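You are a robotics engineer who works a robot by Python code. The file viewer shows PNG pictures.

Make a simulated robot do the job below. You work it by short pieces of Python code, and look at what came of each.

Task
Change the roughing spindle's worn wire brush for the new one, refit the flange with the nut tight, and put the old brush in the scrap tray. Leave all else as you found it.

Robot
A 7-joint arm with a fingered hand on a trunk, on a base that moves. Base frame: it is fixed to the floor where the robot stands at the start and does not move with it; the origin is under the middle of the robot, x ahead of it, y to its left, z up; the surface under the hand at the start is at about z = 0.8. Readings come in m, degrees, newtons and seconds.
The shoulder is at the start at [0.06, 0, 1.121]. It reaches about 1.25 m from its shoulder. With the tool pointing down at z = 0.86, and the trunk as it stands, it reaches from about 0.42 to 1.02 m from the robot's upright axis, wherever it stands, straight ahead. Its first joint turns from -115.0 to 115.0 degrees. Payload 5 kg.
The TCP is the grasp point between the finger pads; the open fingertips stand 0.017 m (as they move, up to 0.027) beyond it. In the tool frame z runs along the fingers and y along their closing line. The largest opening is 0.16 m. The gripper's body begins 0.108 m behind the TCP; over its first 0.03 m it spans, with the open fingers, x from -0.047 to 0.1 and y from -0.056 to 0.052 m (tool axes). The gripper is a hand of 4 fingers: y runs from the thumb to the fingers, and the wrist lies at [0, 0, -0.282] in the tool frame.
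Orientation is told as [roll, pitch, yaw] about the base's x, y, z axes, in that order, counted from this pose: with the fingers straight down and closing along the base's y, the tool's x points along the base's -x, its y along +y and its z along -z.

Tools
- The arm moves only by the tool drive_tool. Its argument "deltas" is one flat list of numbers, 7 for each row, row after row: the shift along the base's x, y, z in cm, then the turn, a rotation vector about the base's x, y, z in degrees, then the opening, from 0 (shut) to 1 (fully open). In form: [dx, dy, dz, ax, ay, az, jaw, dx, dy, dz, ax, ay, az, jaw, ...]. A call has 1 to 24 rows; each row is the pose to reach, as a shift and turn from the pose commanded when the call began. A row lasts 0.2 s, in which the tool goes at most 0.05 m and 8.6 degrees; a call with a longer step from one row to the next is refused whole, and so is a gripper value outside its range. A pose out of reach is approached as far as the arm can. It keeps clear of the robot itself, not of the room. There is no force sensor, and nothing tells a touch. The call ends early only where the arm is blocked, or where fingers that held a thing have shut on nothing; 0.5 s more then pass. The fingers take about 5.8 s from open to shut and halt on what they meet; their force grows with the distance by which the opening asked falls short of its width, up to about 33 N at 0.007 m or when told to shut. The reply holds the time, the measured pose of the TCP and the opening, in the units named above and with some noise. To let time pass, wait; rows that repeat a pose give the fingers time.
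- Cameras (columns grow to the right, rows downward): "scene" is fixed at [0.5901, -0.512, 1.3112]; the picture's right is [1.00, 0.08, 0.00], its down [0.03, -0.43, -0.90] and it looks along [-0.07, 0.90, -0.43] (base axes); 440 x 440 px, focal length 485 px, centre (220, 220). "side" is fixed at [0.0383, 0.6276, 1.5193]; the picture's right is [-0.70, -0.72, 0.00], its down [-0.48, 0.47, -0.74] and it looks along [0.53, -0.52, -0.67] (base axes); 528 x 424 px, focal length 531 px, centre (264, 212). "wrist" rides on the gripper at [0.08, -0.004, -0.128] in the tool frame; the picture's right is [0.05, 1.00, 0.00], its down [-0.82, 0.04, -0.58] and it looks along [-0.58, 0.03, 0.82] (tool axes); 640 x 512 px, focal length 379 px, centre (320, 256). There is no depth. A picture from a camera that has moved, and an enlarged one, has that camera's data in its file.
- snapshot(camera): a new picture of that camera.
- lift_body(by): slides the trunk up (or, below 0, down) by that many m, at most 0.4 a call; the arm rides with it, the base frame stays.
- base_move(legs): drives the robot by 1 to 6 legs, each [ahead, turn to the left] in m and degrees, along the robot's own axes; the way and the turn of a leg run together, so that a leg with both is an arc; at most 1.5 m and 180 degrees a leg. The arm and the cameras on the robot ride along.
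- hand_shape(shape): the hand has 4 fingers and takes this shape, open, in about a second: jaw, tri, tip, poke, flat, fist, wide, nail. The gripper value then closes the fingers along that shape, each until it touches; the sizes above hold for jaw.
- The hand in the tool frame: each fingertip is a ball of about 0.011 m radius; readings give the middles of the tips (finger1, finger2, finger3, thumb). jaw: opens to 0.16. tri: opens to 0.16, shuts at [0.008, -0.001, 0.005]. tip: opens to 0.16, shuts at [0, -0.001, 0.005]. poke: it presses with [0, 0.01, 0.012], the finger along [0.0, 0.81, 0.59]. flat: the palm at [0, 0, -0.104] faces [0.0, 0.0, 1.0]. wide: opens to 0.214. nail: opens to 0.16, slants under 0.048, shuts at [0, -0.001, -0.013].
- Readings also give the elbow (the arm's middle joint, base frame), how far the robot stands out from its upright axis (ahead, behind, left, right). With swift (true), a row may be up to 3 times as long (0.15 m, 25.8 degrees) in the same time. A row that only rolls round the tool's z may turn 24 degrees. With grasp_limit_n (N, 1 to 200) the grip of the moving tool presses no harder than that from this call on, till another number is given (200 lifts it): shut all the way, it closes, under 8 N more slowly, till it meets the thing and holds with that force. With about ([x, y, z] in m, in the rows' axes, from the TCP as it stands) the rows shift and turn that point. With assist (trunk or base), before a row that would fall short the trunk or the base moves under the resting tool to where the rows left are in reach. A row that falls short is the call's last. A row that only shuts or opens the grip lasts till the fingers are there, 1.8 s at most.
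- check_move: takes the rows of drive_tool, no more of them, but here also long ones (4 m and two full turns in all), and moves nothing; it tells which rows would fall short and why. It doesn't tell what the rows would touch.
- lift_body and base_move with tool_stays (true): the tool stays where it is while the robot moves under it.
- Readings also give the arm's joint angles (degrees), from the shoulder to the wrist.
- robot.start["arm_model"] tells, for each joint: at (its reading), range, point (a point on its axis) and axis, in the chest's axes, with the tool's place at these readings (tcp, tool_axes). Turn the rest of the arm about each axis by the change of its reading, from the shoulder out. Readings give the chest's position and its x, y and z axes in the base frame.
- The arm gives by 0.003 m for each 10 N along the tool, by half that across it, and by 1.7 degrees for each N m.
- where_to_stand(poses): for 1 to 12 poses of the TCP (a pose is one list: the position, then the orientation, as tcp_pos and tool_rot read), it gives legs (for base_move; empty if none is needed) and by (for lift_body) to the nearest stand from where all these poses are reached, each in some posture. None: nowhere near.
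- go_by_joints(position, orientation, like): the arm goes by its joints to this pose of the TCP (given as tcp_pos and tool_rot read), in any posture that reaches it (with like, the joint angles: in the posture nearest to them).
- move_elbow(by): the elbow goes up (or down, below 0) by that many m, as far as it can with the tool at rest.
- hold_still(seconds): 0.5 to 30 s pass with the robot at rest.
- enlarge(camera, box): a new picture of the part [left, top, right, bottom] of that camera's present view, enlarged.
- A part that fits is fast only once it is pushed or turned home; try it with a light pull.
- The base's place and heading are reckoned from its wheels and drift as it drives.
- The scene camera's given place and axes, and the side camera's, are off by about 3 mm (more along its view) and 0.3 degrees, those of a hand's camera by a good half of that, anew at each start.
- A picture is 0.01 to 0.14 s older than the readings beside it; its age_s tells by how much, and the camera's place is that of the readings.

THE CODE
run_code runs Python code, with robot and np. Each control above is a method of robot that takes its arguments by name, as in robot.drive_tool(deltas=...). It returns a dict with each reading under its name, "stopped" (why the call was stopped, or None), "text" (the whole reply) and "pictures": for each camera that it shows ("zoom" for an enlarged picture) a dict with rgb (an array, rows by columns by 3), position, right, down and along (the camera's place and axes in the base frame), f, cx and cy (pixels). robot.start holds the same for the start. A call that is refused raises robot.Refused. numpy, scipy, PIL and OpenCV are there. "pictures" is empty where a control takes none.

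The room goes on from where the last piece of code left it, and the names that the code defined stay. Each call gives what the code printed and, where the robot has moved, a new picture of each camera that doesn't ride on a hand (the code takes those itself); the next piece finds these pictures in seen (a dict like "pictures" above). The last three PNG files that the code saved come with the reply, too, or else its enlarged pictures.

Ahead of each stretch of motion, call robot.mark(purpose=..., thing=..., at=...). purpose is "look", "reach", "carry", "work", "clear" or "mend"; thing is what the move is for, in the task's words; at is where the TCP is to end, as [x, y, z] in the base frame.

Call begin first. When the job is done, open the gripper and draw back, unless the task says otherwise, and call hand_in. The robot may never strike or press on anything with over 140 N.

Request:
begin()

```text
The code runs in /workdir/runs/start0.
time: 0.0
tcp_pos: [0.4039, 0.4959, 1.1324]
tool_rot: [0.0, 0.0, 0.0]
finger_gap: 0.1599
shape: jaw
fingertips: [[0.03, 0.0902, 0.0072], [-0.0007, 0.0904, 0.0065], [-0.0298, 0.09, 0.0072], [0.0003, -0.0912, 0.0041]]
joint angles: [-35.1, 16.6, 24.4, 102.3, -7.6, 62.7, -27.9]
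elbow: [0.1993, 0.1213, 1.5912]
trunk travel left (down, up): [-0.476, 0.514]
robot x, y, heading: [-0.0025, -0.0016, -0.0]
stands out: [0.465, 0.31, 0.597, 0.35]
chest position: [-0.0004, 0.0009, 1.1213]
chest axes: [[1.0, 0.0, 0.0], [0.0, 1.0, -0.0002], [0.0, 0.0002, 1.0]]
at 0 s; pictures: scene, side
```

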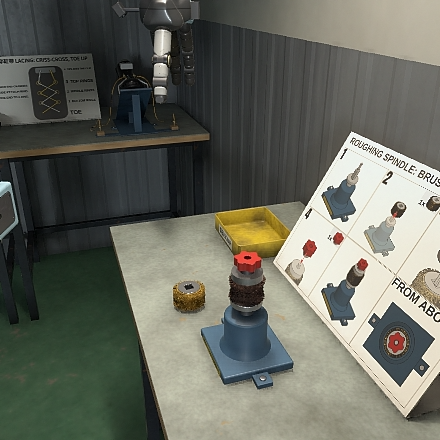

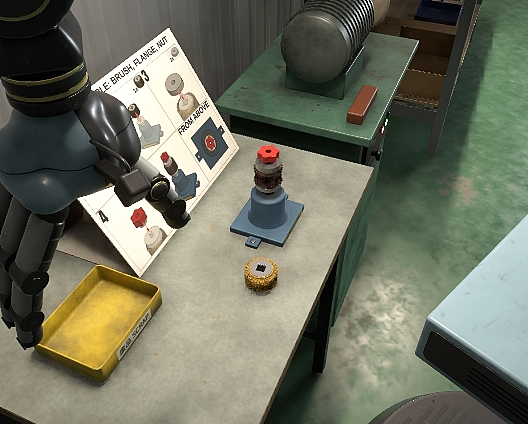

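```python
from PIL import Image
import json
def sv(p,name):
    Image.fromarray(p['rgb']).save(name)
print(robot.start.keys())
print(robot.start['arm_model'])
Z={}
def enl(cam,box,name):
    r=robot.enlarge(camera=cam,box=box)
    p=r['pictures']['zoom']; Z[name]=p; sv(p,name+'.png'); 
    print(name,p['rgb'].shape,{k:v for k,v in p.items() if k!='rgb'})
    return p
enl('scene',[190,240,310,400],'a')
enl('side',[215,135,315,255],'b')
enl('scene',[270,125,440,420],'c')
```

```text
dict_keys(['stopped', 'text', 'time', 'tcp_pos', 'tool_rot', 'finger_gap', 'shape', 'fingertips', 'joint angles', 'elbow', 'trunk travel left (down, up)', 'robot x, y, heading', 'stands out', 'chest position', 'chest axes', 'pictures', 'arm_model'])
{'at': [-35.06, 16.64, 24.39, 102.31, -7.65, 62.66, -27.94], 'range': [[-112.0, 112.0], [-18.0, 155.0], [-147.0, 147.0], [2.0, 147.0], [-164.0, 164.0], [-115.0, 115.0], [-172.0, 172.0]], 'point': [[0.06, -0.0002, -0.0999], [0.0599, -0.0003, 0.0001], [0.0951, 0.0243, 0.1436], [0.1976, 0.118, 0.4671], [0.2733, 0.2484, 0.4375], [0.4037, 0.4944, 0.2937], [0.4037, 0.4944, 0.2237]], 'axis': [[0.0, 0.0002, -1.0], [-0.5744, 0.8186, 0.0002], [0.2344, 0.1643, 0.9581], [-0.847, 0.5183, 0.1183], [0.4162, 0.7849, -0.459], [-0.8834, 0.4685, 0.0001], [0.0, 0.0003, -1.0]], 'slides': [False, False, False, False, False, False, False], 'tcp': [0.4037, 0.4944, 0.0119], 'tool_axes': [[-1.0, -0.0001, 0.0], [-0.0001, 1.0, 0.0003], [0.0, 0.0003, -1.0]]}
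a (440, 440, 3) {'position': array([ 0.5901, -0.512 ,  1.3112]), 'right': array([0.997 , 0.0773, 0.    ]), 'down': array([ 0.0333, -0.4298, -0.9023]), 'along': array([-0.0697,  0.8996, -0.4311]), 'f': 1334.8, 'cx': 137.5, 'cy': -55.0, 'age_s': 0.049}
b (424, 528, 3) {'position': array([0.0383, 0.6276, 1.5193]), 'right': array([-0.6979, -0.7162,  0.    ]), 'down': array([-0.4829,  0.4705, -0.7385]), 'along': array([ 0.5289, -0.5154, -0.6742]), 'f': 1874.8, 'cx': 260.5, 'cy': 272.1, 'age_s': 0.042}
c (440, 440, 3) {'position': array([ 0.5901, -0.512 ,  1.3112]), 'right': array([0.997 , 0.0773, 0.    ]), 'down': array([ 0.0333, -0.4298, -0.9023]), 'along': array([-0.0697,  0.8996, -0.4311]), 'f': 723.9, 'cx': 111.9, 'cy': 141.7, 'age_s': 0.049}
at 0 s; pictures: a.png, b.png, c.png
```

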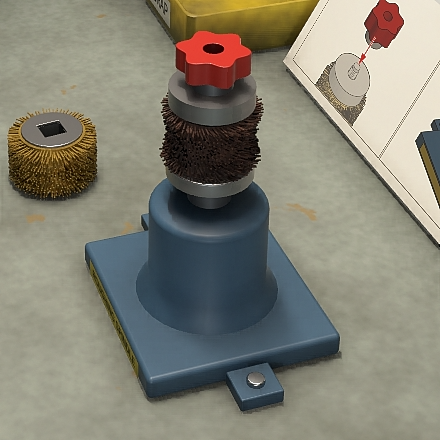

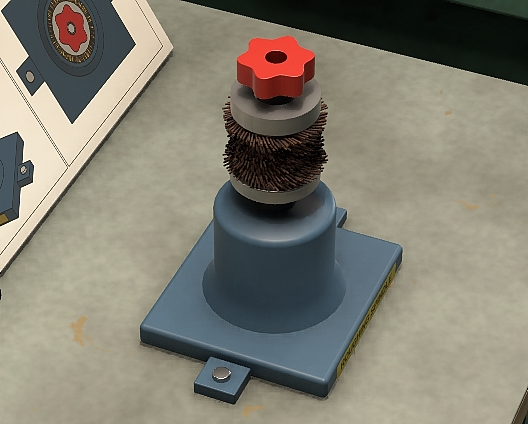

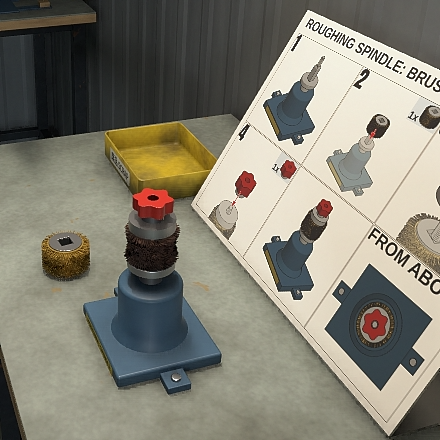

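```python
enl('scene',[315,150,385,230],'a')
enl('scene',[360,180,440,260],'b')
enl('scene',[275,215,355,300],'c')
```

```text
a (440, 440, 3) {'position': array([ 0.5901, -0.512 ,  1.3112]), 'right': array([0.997 , 0.0773, 0.    ]), 'down': array([ 0.0333, -0.4298, -0.9023]), 'along': array([-0.0697,  0.8996, -0.4311]), 'f': 2669.5, 'cx': -495.0, 'cy': 385.0, 'age_s': 0.049}
b (440, 440, 3) {'position': array([ 0.5901, -0.512 ,  1.3112]), 'right': array([0.997 , 0.0773, 0.    ]), 'down': array([ 0.0333, -0.4298, -0.9023]), 'along': array([-0.0697,  0.8996, -0.4311]), 'f': 2669.5, 'cx': -770.0, 'cy': 220.0, 'age_s': 0.049}
c (440, 440, 3) {'position': array([ 0.5901, -0.512 ,  1.3112]), 'right': array([0.997 , 0.0773, 0.    ]), 'down': array([ 0.0333, -0.4298, -0.9023]), 'along': array([-0.0697,  0.8996, -0.4311]), 'f': 2512.5, 'cx': -271.8, 'cy': 25.9, 'age_s': 0.049}
at 0 s; pictures: a.png, b.png, c.png
```

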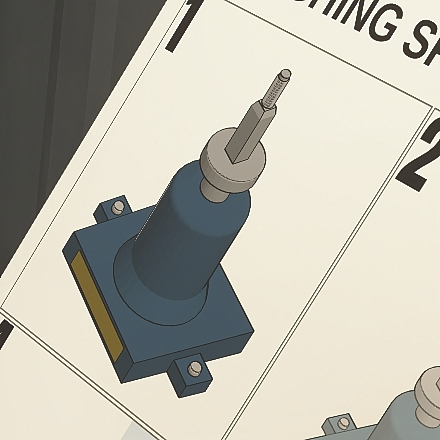

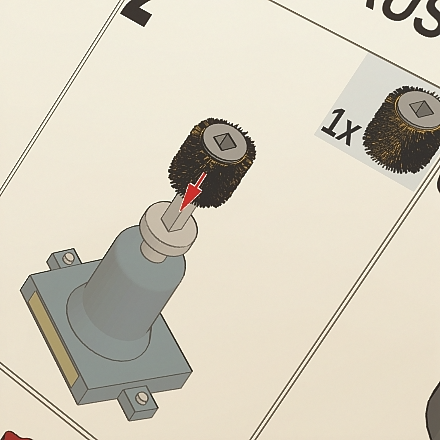

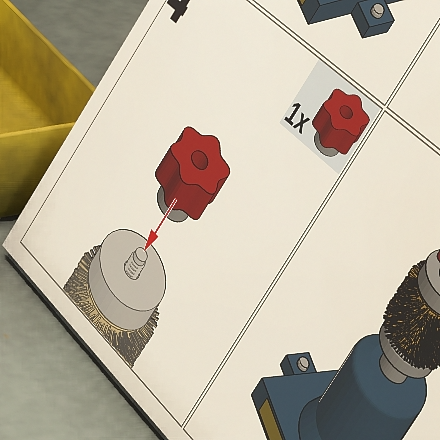

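```python
enl('side',[140,35,230,125],'a')
enl('side',[170,100,250,180],'b')
enl('side',[90,20,250,280],'c')
```

```text
a (424, 528, 3) {'position': array([0.0383, 0.6276, 1.5193]), 'right': array([-0.6979, -0.7162,  0.    ]), 'down': array([-0.4829,  0.4705, -0.7385]), 'along': array([ 0.5289, -0.5154, -0.6742]), 'f': 2499.8, 'cx': 636.2, 'cy': 833.9, 'age_s': 0.042}
b (424, 528, 3) {'position': array([0.0383, 0.6276, 1.5193]), 'right': array([-0.6979, -0.7162,  0.    ]), 'down': array([-0.4829,  0.4705, -0.7385]), 'along': array([ 0.5289, -0.5154, -0.6742]), 'f': 2812.2, 'cx': 550.2, 'cy': 593.6, 'age_s': 0.042}
c (424, 528, 3) {'position': array([0.0383, 0.6276, 1.5193]), 'right': array([-0.6979, -0.7162,  0.    ]), 'down': array([-0.4829,  0.4705, -0.7385]), 'along': array([ 0.5289, -0.5154, -0.6742]), 'f': 865.3, 'cx': 417.3, 'cy': 313.1, 'age_s': 0.042}
at 0 s; pictures: a.png, b.png, c.png
```

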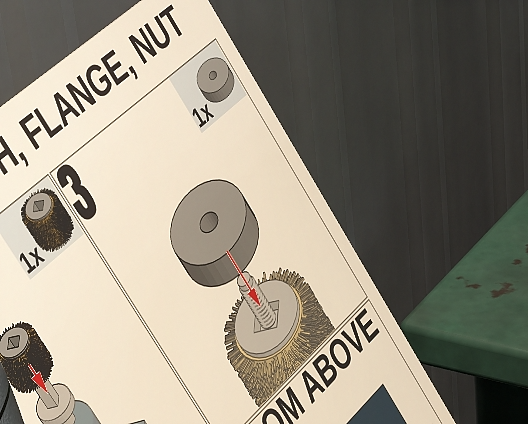

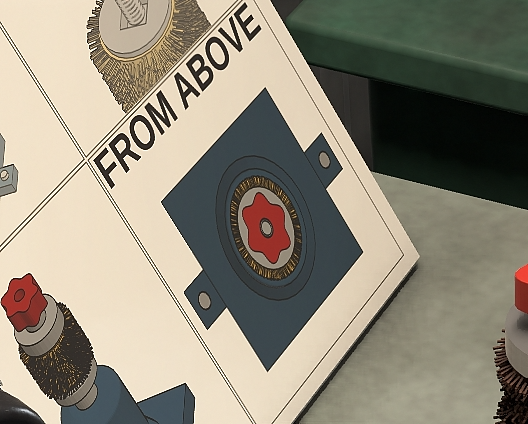

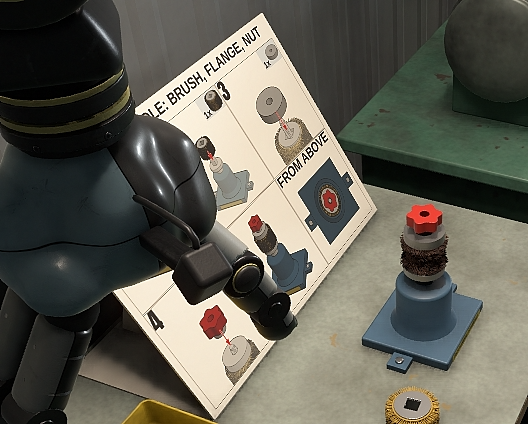

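```python
def big(name,s=2):
    im=Image.fromarray(Z[name]['rgb']); im=im.resize((im.width*s,im.height*s),Image.LANCZOS); im.save(name+'.png')
enl('scene',[210,245,283,318],'s1');big('s1')
enl('side',[225,138,313,208],'d1');big('d1')
p=robot.snapshot(camera='wrist')['pictures']['wrist']; sv(p,'w.png'); print({k:v for k,v in p.items() if k!='rgb'})
```

```text
s1 (440, 440, 3) {'position': array([ 0.5901, -0.512 ,  1.3112]), 'right': array([0.997 , 0.0773, 0.    ]), 'down': array([ 0.0333, -0.4298, -0.9023]), 'along': array([-0.0697,  0.8996, -0.4311]), 'f': 2925.5, 'cx': 60.3, 'cy': -150.7, 'age_s': 0.049}
d1 (424, 528, 3) {'position': array([0.0383, 0.6276, 1.5193]), 'right': array([-0.6979, -0.7162,  0.    ]), 'down': array([-0.4829,  0.4705, -0.7385]), 'along': array([ 0.5289, -0.5154, -0.6742]), 'f': 3183.7, 'cx': 234.0, 'cy': 446.0, 'age_s': 0.042}
{'position': array([0.3238, 0.4909, 1.26  ]), 'right': array([-0.0519,  0.9987, -0.0011]), 'down': array([0.8152, 0.043 , 0.5775]), 'along': array([ 0.5768,  0.029 , -0.8164]), 'f': 379.3, 'cx': 320.0, 'cy': 256.0, 'age_s': 0.047}
at 0 s; pictures: s1.png, d1.png, w.png
```

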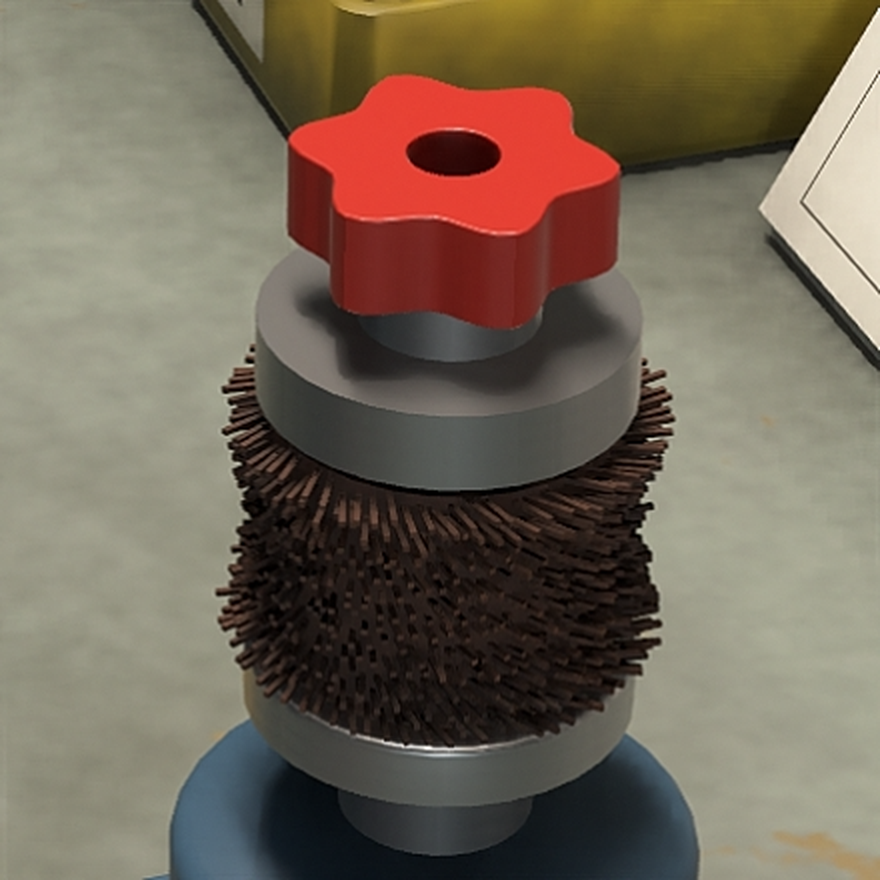

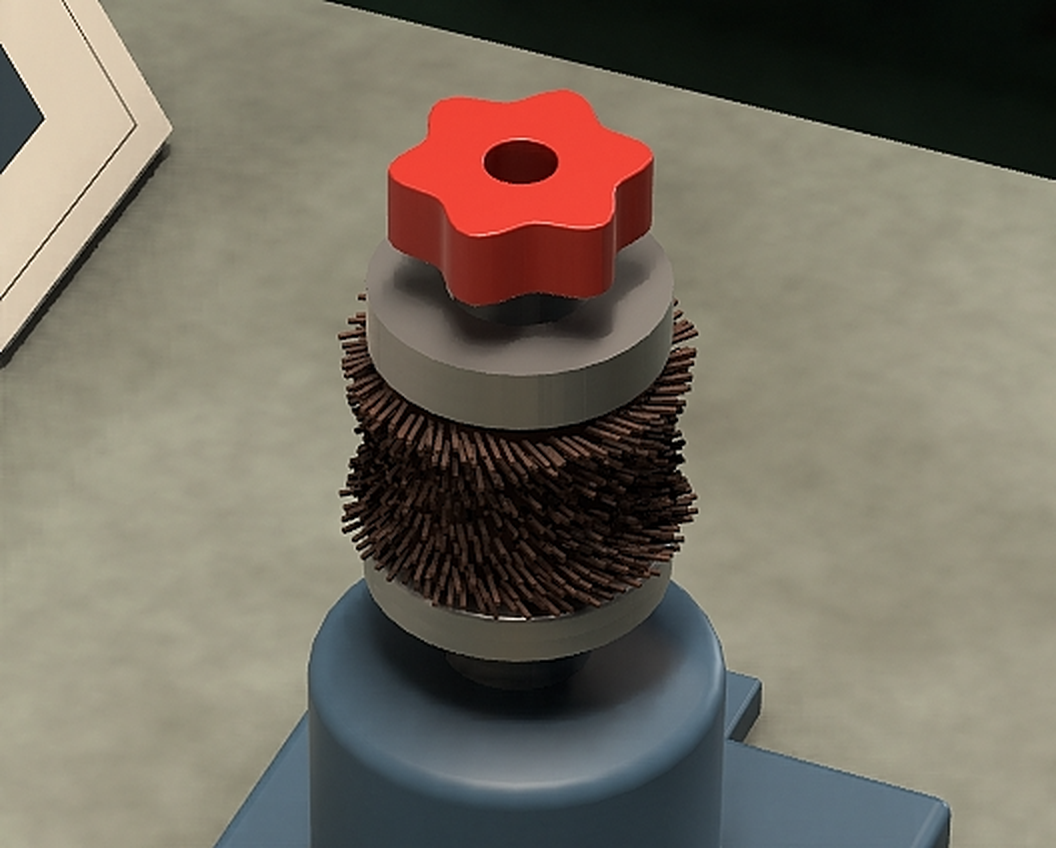

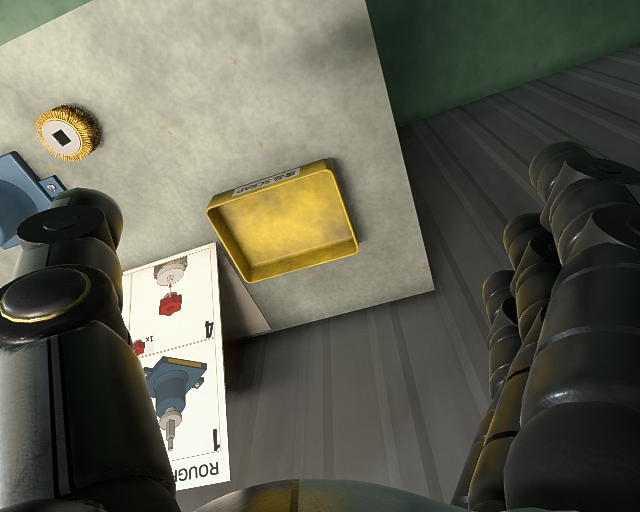

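```python
def ray(p,u,v):
    d=np.array(p['along'])+np.array(p['right'])*(u-p['cx'])/p['f']+np.array(p['down'])*(v-p['cy'])/p['f']
    return np.array(p['position'],float),d/np.linalg.norm(d)
def tri(*obs):
    A=np.zeros((3,3));b=np.zeros(3);R=[]
    for p,u,v in obs:
        o,d=ray(p,u,v);M=np.eye(3)-np.outer(d,d);A+=M;b+=M@o;R.append((o,M))
    x=np.linalg.solve(A,b)
    return x,[round(float(np.linalg.norm(M@(x-o))),4) for o,M in R]
def onz(p,u,v,z):
    o,d=ray(p,u,v);return o+d*(z-o[2])/d[2]
def proj(p,X):
    X=np.asarray(X,float)-np.array(p['position']);w=X@np.array(p['along'])
    return np.stack([p['cx']+p['f']*(X@np.array(p['right']))/w,p['cy']+p['f']*(X@np.array(p['down']))/w],-1)
np.set_printoptions(precision=4,suppress=True)
print('nut top',tri((Z['s1'],453.5/2,152/2),(Z['d1'],520.5/2,161/2)))
enl('scene',[155,262,228,335],'s2');big('s2')
enl('side',[217,238,305,308],'d2');big('d2')
enl('wrist',[15,90,122,175],'w2');big('w2')
```

```text
nut top (array([0.5824, 0.0873, 0.9659]), [0.0007, 0.0007])
s2 (440, 440, 3) {'position': array([ 0.5901, -0.512 ,  1.3112]), 'right': array([0.997 , 0.0773, 0.    ]), 'down': array([ 0.0333, -0.4298, -0.9023]), 'along': array([-0.0697,  0.8996, -0.4311]), 'f': 2925.5, 'cx': 391.8, 'cy': -253.2, 'age_s': 0.049}
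d2 (424, 528, 3) {'position': array([0.0383, 0.6276, 1.5193]), 'right': array([-0.6979, -0.7162,  0.    ]), 'down': array([-0.4829,  0.4705, -0.7385]), 'along': array([ 0.5289, -0.5154, -0.6742]), 'f': 3183.7, 'cx': 282.0, 'cy': -154.0, 'age_s': 0.042}
w2 (512, 640, 3) {'position': array([0.3238, 0.4909, 1.26  ]), 'right': array([-0.0519,  0.9987, -0.0011]), 'down': array([0.8152, 0.043 , 0.5775]), 'along': array([ 0.5768,  0.029 , -0.8164]), 'f': 2269.0, 'cx': 1824.3, 'cy': 994.7, 'age_s': 0.047}
at 0 s; pictures: s2.png, d2.png, w2.png
```

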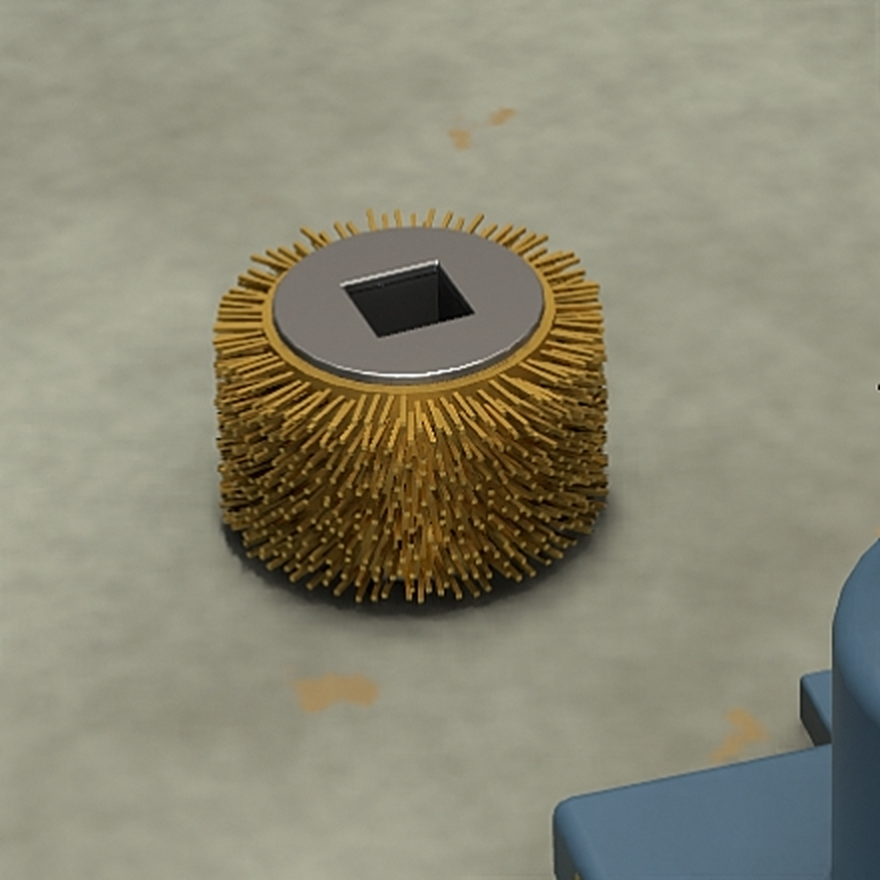

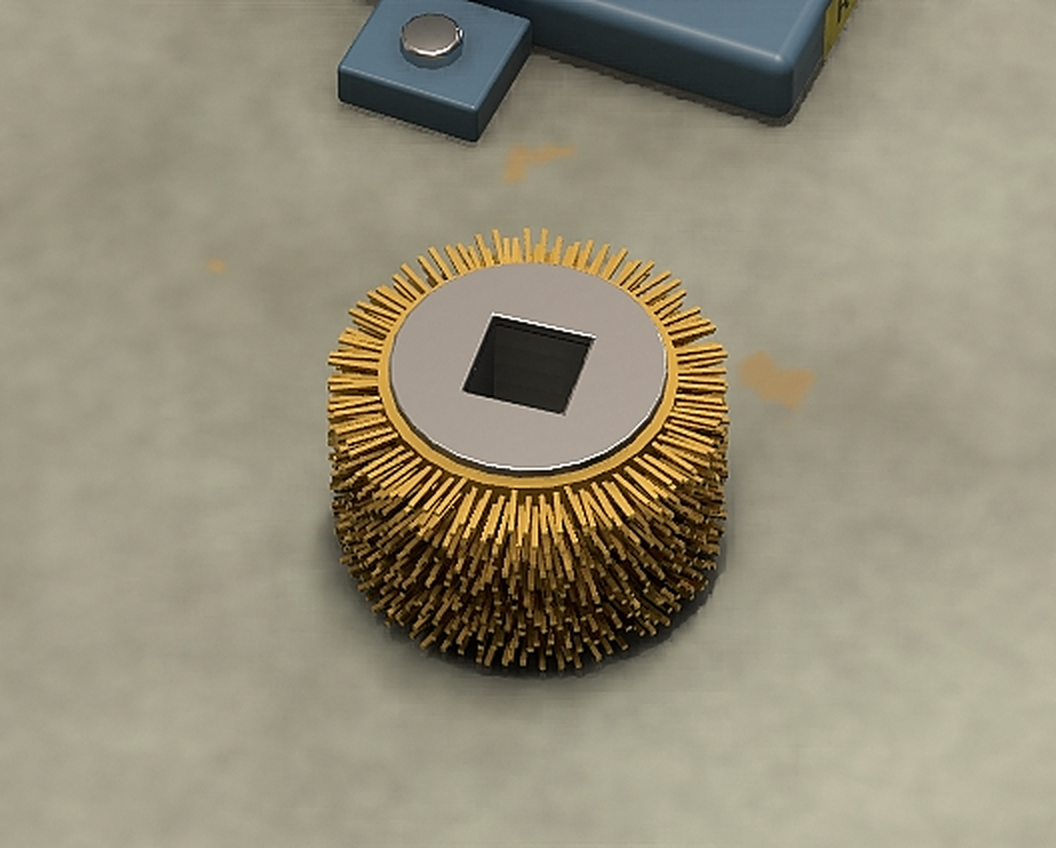

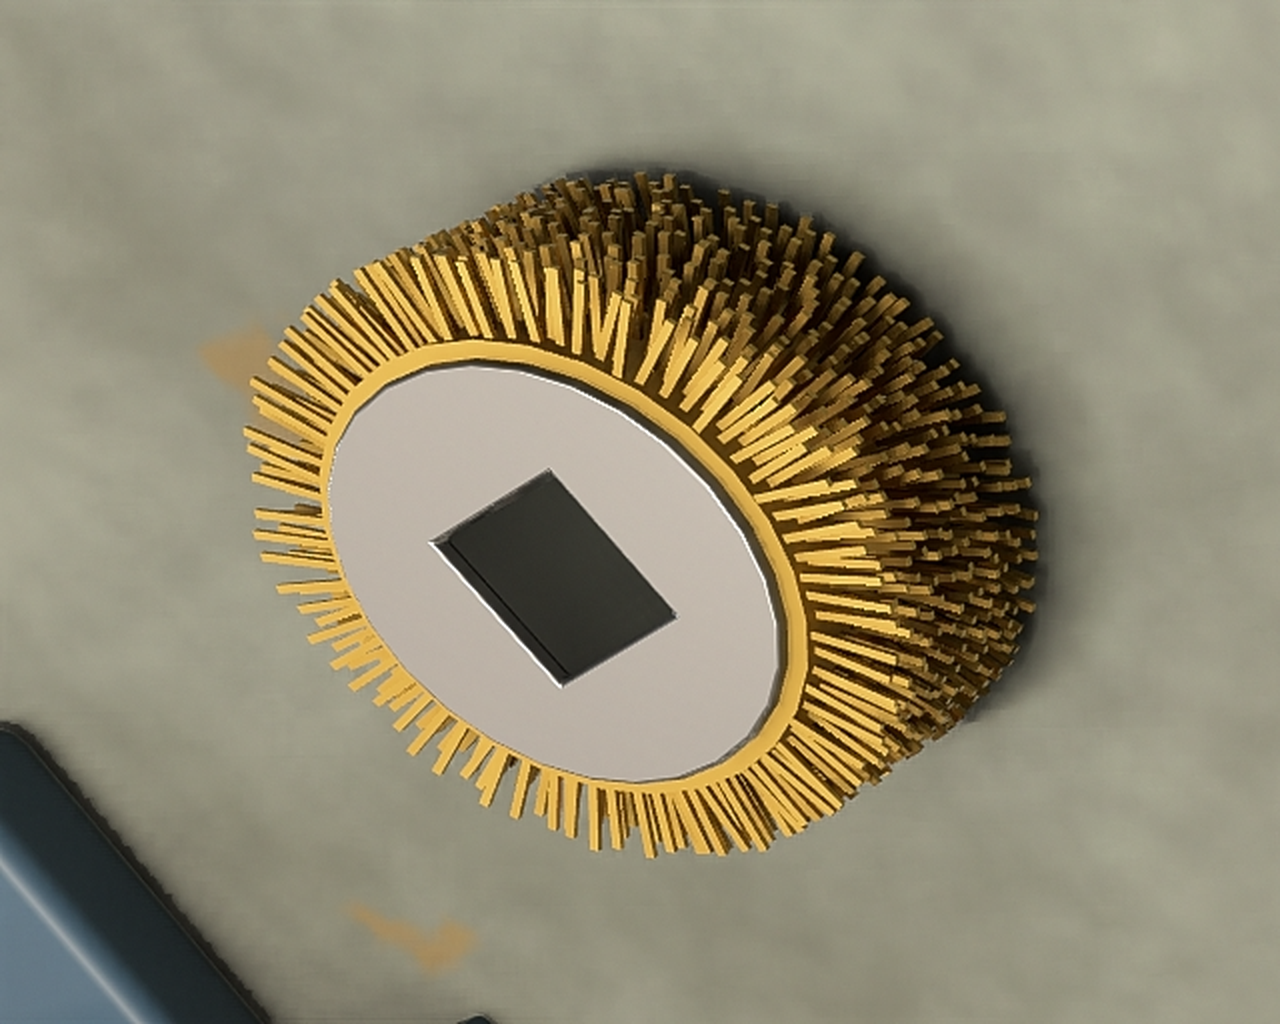

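```python
sc=[(340,284),(438,260),(475,313),(378,338)]
dc=[(493,313),(597,337),(565,415),(461,390)]
wc=[(549,468),(678,616),(562,687),(429,542)]
cs=[np.mean(c,0)/2 for c in (sc,dc,wc)]
nb,e=tri((Z['s2'],*cs[0]),(Z['d2'],*cs[1]),(Z['w2'],*cs[2]));print(nb,e)
print(tri((Z['s2'],*cs[0]),(Z['d2'],*cs[1])),tri((Z['s2'],*cs[0]),(Z['w2'],*cs[2])))
for n,c in (('s2',sc),('d2',dc),('w2',wc)):
    P=np.array([onz(Z[n],u/2,v/2,nb[2]) for u,v in c]);print(n,P.mean(0))
    E=np.roll(P,-1,0)-P
    print(np.linalg.norm(E,axis=1),np.degrees(np.arctan2(E[:,1],E[:,0]))%90)
# table stains
print('stain',tri((Z['s2'],336/2,692/2),(Z['d2'],778/2,379/2)))
print('stain2',tri((Z['s2'],742/2,728/2),(Z['d2'],522/2,160/2),(Z['w2'],435/2,945/2)))
# sizes
def width(p,u1,u2,X):
    return (u2-u1)/p['f']*((X-p['position'])@p['along'])
print('new brush d',width(Z['s2'],214/2,607/2,nb),width(Z['d2'],328/2,728/2,nb),'hub',width(Z['s2'],273/2,544/2,nb))
nt=np.array([0.5824,0.0873,0.9659])
print('nut',width(Z['s1'],288/2,620/2,nt),'hole',width(Z['s1'],406/2,501/2,nt),'flange',width(Z['s1'],256/2,642/2,nt-[0,0,.025]),'old',width(Z['s1'],222/2,672/2,nt-[0,0,.04]),'boss',width(Z['s1'],360/2,543/2,nt-[0,0,.025]))
lob=[(399,74),(555,89),(619,168),(513,234),(343,214),(290,139)]
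for u,v in lob:
    P=onz(Z['s1'],u/2,v/2,nt[2])-onz(Z['s1'],453.5/2,152/2,nt[2]);print(np.linalg.norm(P),np.degrees(np.arctan2(P[1],P[0])))
lob=[(443,98),(573,90),(653,155),(602,226),(467,234),(388,170)]
for u,v in lob:
    P=onz(Z['d1'],u/2,v/2,nt[2])-onz(Z['d1'],520.5/2,161/2,nt[2]);print(np.linalg.norm(P),np.degrees(np.arctan2(P[1],P[0])))
def zfront(p,u,v,c,r):
    o,d=ray(p,u,v); a=d[:2]@d[:2]; b=2*d[:2]@(o[:2]-c[:2]); cc=(o[:2]-c[:2])@(o[:2]-c[:2])-r*r
    t=(-b-np.sqrt(b*b-4*a*cc))/2/a; return (o+t*d)[2]
for n,u,v,r in (('lobe top',513,234,.0197),('lobe bottom',513,328,.0197),('boss bottom',451,361,.011),('fl top',449,416,.0232),('fl bot',447,490,.0232),('collar top',440,752,.024),('collar bot',438,806,.024)):
    print(n,zfront(Z['s1'],u/2,v/2,nt,r))
for n,u,v,r in (('boss bottom',520,325,.011),('fl top',520,375,.0232),('fl bot',520,429,.0232),('collar top',518,619,.024),('collar bot',518,661,.024)):
    print(n,zfront(Z['d1'],u/2,v/2,nt,r))
S=robot.start['pictures']
for a,b in (((216,213),(107,374)),((265,207),(35,344)),((239,246),(160,287))):
    print('tray',tri((S['scene'],*a),(S['side'],*b)))
```

```text
[0.4781 0.2062 0.8335] [0.001, 0.0004, 0.0007]
(array([0.4784, 0.2065, 0.8333]), [0.0006, 0.0006]) (array([0.4783, 0.206 , 0.8337]), [0.0008, 0.0008])
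s2 [0.479  0.2069 0.8335]
[0.0155 0.0154 0.0153 0.0156] [28.9788 28.0249 29.7343 29.0175]
d2 [0.4777 0.2064 0.8335]
[0.0157 0.0155 0.0156 0.0154] [28.5996 28.4598 28.1479 28.9432]
w2 [0.4776 0.2058 0.8335]
[0.0155 0.0153 0.0156 0.0156] [28.9098 29.5674 29.9302 29.1707]
stain (array([0.4733, 0.1597, 0.7973]), [0.0008, 0.0008])
stain2 (array([0.5319, 0.1557, 0.7976]), [0.0006, 0.0002, 0.0005])
new brush d 0.05775417757328972 0.05730361168068661 hub 0.0398253998024466
nut 0.039068631960348654 hole 0.011179277217569646 flange 0.04613417771321141 old 0.054280705862245766 boss 0.02187190290548624
0.019608919217788214 111.0634220900751
0.01990753313076583 53.78412054532995
0.019567673040638934 -6.594759608800008
0.01969828259751584 -68.23047899950795
0.019672856265277237 -128.92702407901942
0.019422248477117477 175.343076821491
0.01965436594944221 -8.540096617229162
0.019692889336113423 -68.10092055772868
0.01962742204110328 -129.86770808901122
0.019905715702159616 171.98376673744082
0.019653985426303106 112.08469525350121
0.019645668089543277 52.31017909885497
lobe top 0.9662289818252977
lobe bottom 0.9535411530924524
boss bottom 0.9443848817424508
fl top 0.9445492853635993
fl bot 0.9344074440335143
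collar top 0.8979971942974458
collar bot 0.8901676475197662
boss bottom 0.9434435956809027
fl top 0.943527794782394
fl bot 0.9334331103386009
collar top 0.8973936686899778
collar bot 0.8890257219263827
tray (array([0.4948, 0.5078, 0.8351]), [0.0082, 0.0082])
tray (array([0.6118, 0.5572, 0.8338]), [0.005, 0.005])
tray (array([0.5616, 0.3574, 0.8374]), [0.0, 0.0])
at 0 s; pictures: none, as the robot has not moved
```

```python
r=robot.snapshot(camera='wrist');print(r['text']);W0=r['pictures']['wrist']
for u,v in ((206,207),(329,157),(360,252),(246,284)): print('tray',onz(W0,u,v,0.836))
for u,v in ((98,264),(161,287),(103,372),(35,344)): print('tray side',onz(S['side'],u,v,0.836))
print('board bottom',onz(S['scene'],273,262,.80),onz(S['scene'],406,417,.80),onz(S['side'],140,276,.80),onz(S['side'],239,149,.80))
print('board top',tri((S['scene'],352,132),(W0,230,481)))
print('table',[onz(S['scene'],u,v,.7975) for u,v in ((110,227),(165,438))],[onz(S['side'],u,v,.7975) for u,v in ((373,167),(262,422))])
for yaw in (-188,-215,-240,85):
    print(yaw,robot.check_move(deltas=[17.8,-40.9,-11,0,0,yaw/2,0.4,17.8,-40.9,-17,0,0,yaw,0.4])['text'])
enl('side',[165,70,205,110],'a');big('a')
enl('side',[270,200,320,250],'b')
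enl('scene',[200,320,250,385],'c')
```

```text
taken
tray [0.5557 0.3592 0.836 ]
tray [0.4828 0.5091 0.836 ]
tray [0.6139 0.5599 0.836 ]
tray [0.6785 0.4017 0.836 ]
tray side [0.6789 0.4032 0.836 ]
tray side [0.5615 0.3557 0.836 ]
tray side [0.4916 0.5086 0.836 ]
tray side [0.6038 0.5565 0.836 ]
board bottom [0.6323 0.3623 0.8   ] [ 0.799  -0.0281  0.8   ] [0.6355 0.3531 0.8   ] [ 0.7976 -0.0316  0.8   ]
board top (array([0.7714, 0.4148, 1.0627]), [0.0002, 0.0002])
table [array([0.2487, 0.5011, 0.7975]), array([ 0.4871, -0.0834,  0.7975])] [array([ 0.5417, -0.2014,  0.7975]), array([0.2925, 0.3838, 0.7975])]
-188 every row is in reach
fingertips at the last pose, as now bent (base frame): [[0.599, -0.008, 0.956], [0.569, -0.003, 0.956], [0.54, 0.001, 0.956], [0.595, 0.177, 0.959]]
-215 every row is in reach
fingertips at the last pose, as now bent (base frame): [[0.555, -0.005, 0.956], [0.53, 0.012, 0.956], [0.506, 0.029, 0.956], [0.634, 0.161, 0.959]]
-240 every row is in reach
fingertips at the last pose, as now bent (base frame): [[0.519, 0.015, 0.956], [0.504, 0.041, 0.956], [0.489, 0.067, 0.956], [0.661, 0.132, 0.959]]
85 every row is in reach
fingertips at the last pose, as now bent (base frame): [[0.489, 0.064, 0.956], [0.492, 0.094, 0.956], [0.495, 0.123, 0.956], [0.673, 0.078, 0.959]]
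a (424, 528, 3) {'position': array([0.0383, 0.6276, 1.5193]), 'right': array([-0.6979, -0.7162,  0.    ]), 'down': array([-0.4829,  0.4705, -0.7385]), 'along': array([ 0.5289, -0.5154, -0.6742]), 'f': 5624.5, 'cx': 1101.4, 'cy': 1505.2, 'age_s': 0.042}
b (424, 528, 3) {'position': array([0.0383, 0.6276, 1.5193]), 'right': array([-0.6979, -0.7162,  0.    ]), 'down': array([-0.4829,  0.4705, -0.7385]), 'along': array([ 0.5289, -0.5154, -0.6742]), 'f': 4499.6, 'cx': 1.1, 'cy': 101.8, 'age_s': 0.042}
c (440, 440, 3) {'position': array([ 0.5901, -0.512 ,  1.3112]), 'right': array([0.997 , 0.0773, 0.    ]), 'down': array([ 0.0333, -0.4298, -0.9023]), 'along': array([-0.0697,  0.8996, -0.4311]), 'f': 3285.6, 'cx': 186.2, 'cy': -676.9, 'age_s': 0.049}
at 0 s; pictures: scene, side, a.png, b.png, c.png
```

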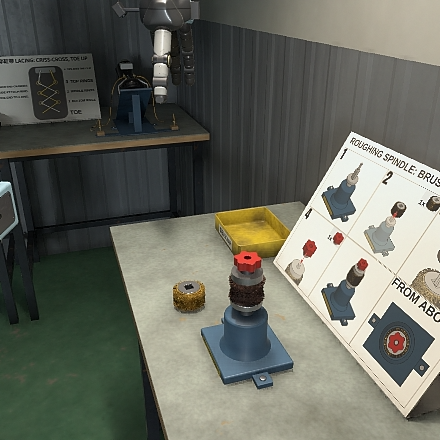

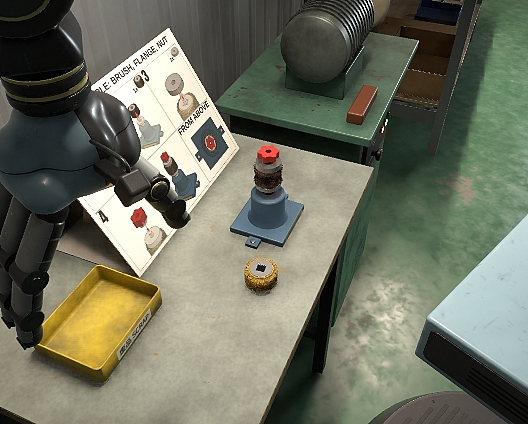

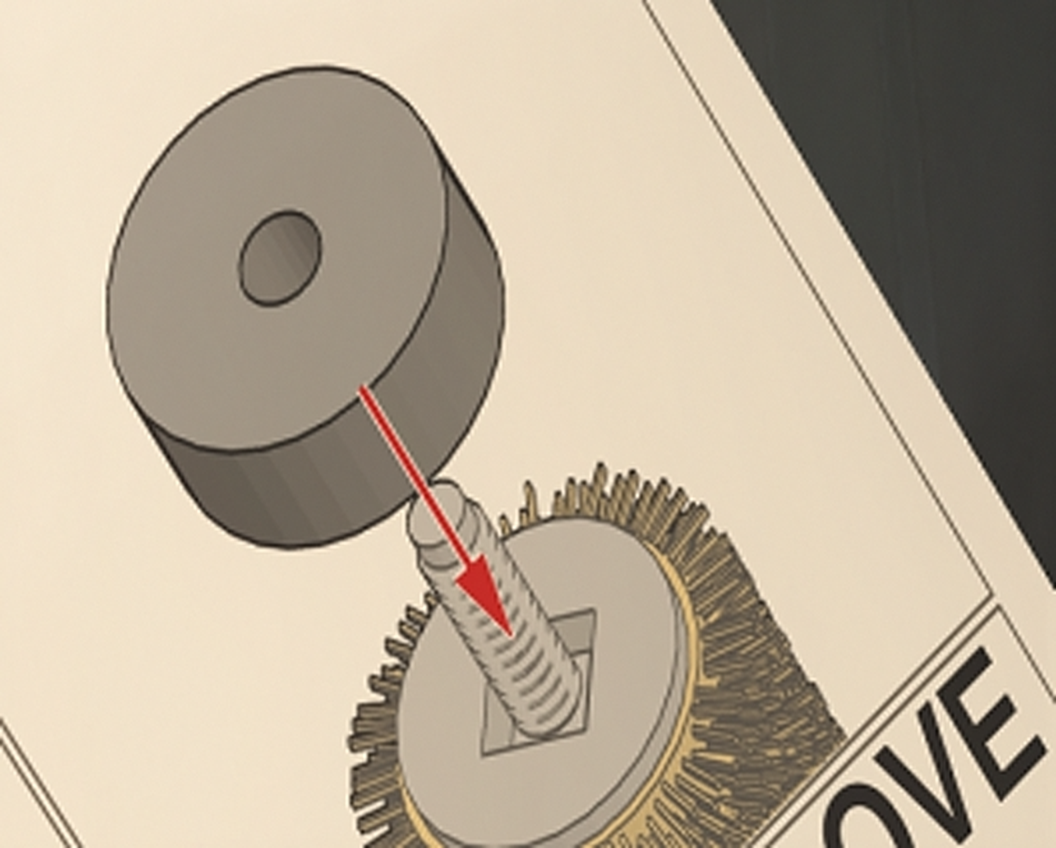

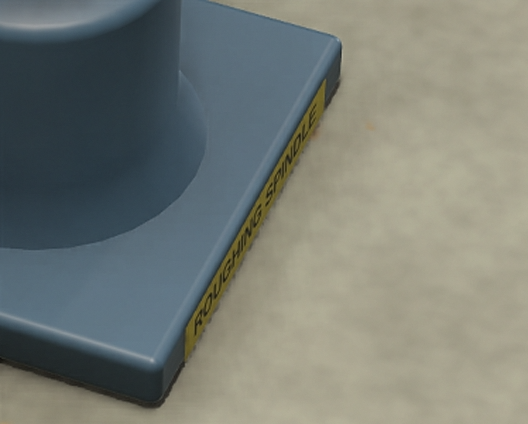

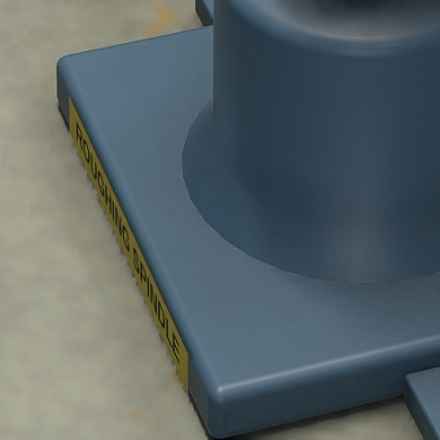

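```python
from scipy.spatial.transform import Rotation as Rot
from scipy.interpolate import PchipInterpolator
cmd=np.array([0.4037,0.4955,1.1328,0.0,0.16])  # x y z yaw gap as commanded
last=None
def rep(r):
    global last; last=r
    print('t',r['time'],'stop',r['stopped'],'tcp',np.array(r['tcp_pos']),'rot',r['tool_rot'],'gap',r['finger_gap'],'| cmd',cmd)
    print('   tips',np.array(r['fingertips']).round(4).tolist(),'q',r['joint angles'])
def send(rows,**kw):
    global cmd
    rows=np.array(rows,float)
    for i in range(0,len(rows),24):
        ch=rows[i:i+24];d=[]
        for q in ch:
            d+=[*((q[:3]-cmd[:3])*100),0,0,q[3]-cmd[3],float(np.clip(q[4]/0.16,0,1))]
        r=robot.drive_tool(deltas=[float(x) for x in d],**kw)
        cmd=ch[-1].copy()
        if r['stopped']:
            print(r['text']);rep(r);raise RuntimeError('stopped')
    rep(r);return r
def ease(n,a=0.25):
    t=np.linspace(0,1,2001);v=np.minimum(1,np.minimum(t,1-t)/a+0.15);s=np.cumsum(v);s=(s-s[0])/(s[-1]-s[0])
    return np.interp(np.arange(1,n+1)/n,t,s)
def plan(wps,v=0.035,w=8.3,start=None,nmin=1):
    P=np.array([cmd if start is None else start]+[list(x) for x in wps],float)
    D=np.diff(P,axis=0);c=np.maximum(np.maximum(np.linalg.norm(D[:,:3],axis=1)/v,abs(D[:,3])/w),1e-3)
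    s=np.r_[0,np.cumsum(c)];f=PchipInterpolator(s/s[-1],P)
    n=max(nmin,int(np.ceil(s[-1])))
    while True:
        R=f(ease(n,min(0.3,2.5/n)));E=np.diff(np.vstack([P[0],R]),axis=0)
        if np.linalg.norm(E[:,:3],axis=1).max()<=v*1.15 and abs(E[:,3]).max()<=w*1.02: return R
        n+=1
AX=np.array([0.5821,0.0870])
robot.mark(purpose='reach',thing='nut',at=[*AX,0.965])
rep(robot.hand_shape(shape='tip'))
R=plan([[*AX,1.01,-188,0.055]],w=8.4);print(len(R))
R=cmd+(np.array([*AX,1.01,-188,0.055])-cmd)*ease(24,0.08)[:,None];print(np.abs(np.diff(R[:,3])).max())
r=send(R)
enl('scene',[190,190,310,310],'s3');big('s3')
enl('side',[205,90,335,195],'d3');big('d3')
Z['w3']=robot.snapshot(camera='wrist')['pictures']['wrist'];big('w3')
```

```text
t 0.9 stop None tcp [0.4039 0.4959 1.1324] rot [0.0, 0.0, 0.0] gap 0.1599 | cmd [0.4037 0.4955 1.1328 0.     0.16  ]
   tips [[0.0297, 0.1243, -0.0139], [-0.0007, 0.0904, 0.0065], [-0.0307, 0.1237, -0.0136], [0.0002, -0.0931, 0.0039]] q [-35.1, 16.6, 24.4, 102.3, -7.6, 62.6, -28.0]
24
8.313875327248297
t 6.2 stop None tcp [0.5801 0.0872 1.0101] rot [-0.2, -0.3, 172.0] gap 0.0501 | cmd [   0.5821    0.087     1.01   -188.        0.055 ]
   tips [[0.0303, 0.1201, -0.0111], [0.001, 0.0324, 0.0055], [-0.0301, 0.1197, -0.0112], [0.0006, -0.0387, 0.0049]] q [-22.2, 16.2, -14.7, 119.9, 6.1, 44.9, 101.6]
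s3 (440, 440, 3) {'position': array([ 0.5901, -0.512 ,  1.3112]), 'right': array([0.997 , 0.0773, 0.    ]), 'down': array([ 0.0333, -0.4298, -0.9023]), 'along': array([-0.0697,  0.8996, -0.4311]), 'f': 1779.7, 'cx': 110.0, 'cy': 110.0, 'age_s': 0.052}
d3 (424, 528, 3) {'position': array([0.0383, 0.6276, 1.5193]), 'right': array([-0.6979, -0.7162,  0.    ]), 'down': array([-0.4829,  0.4705, -0.7385]), 'along': array([ 0.5289, -0.5154, -0.6742]), 'f': 2142.7, 'cx': 239.8, 'cy': 492.6, 'age_s': 0.045}
at 6 s; pictures: scene, side, s3.png, d3.png, w3.png
```

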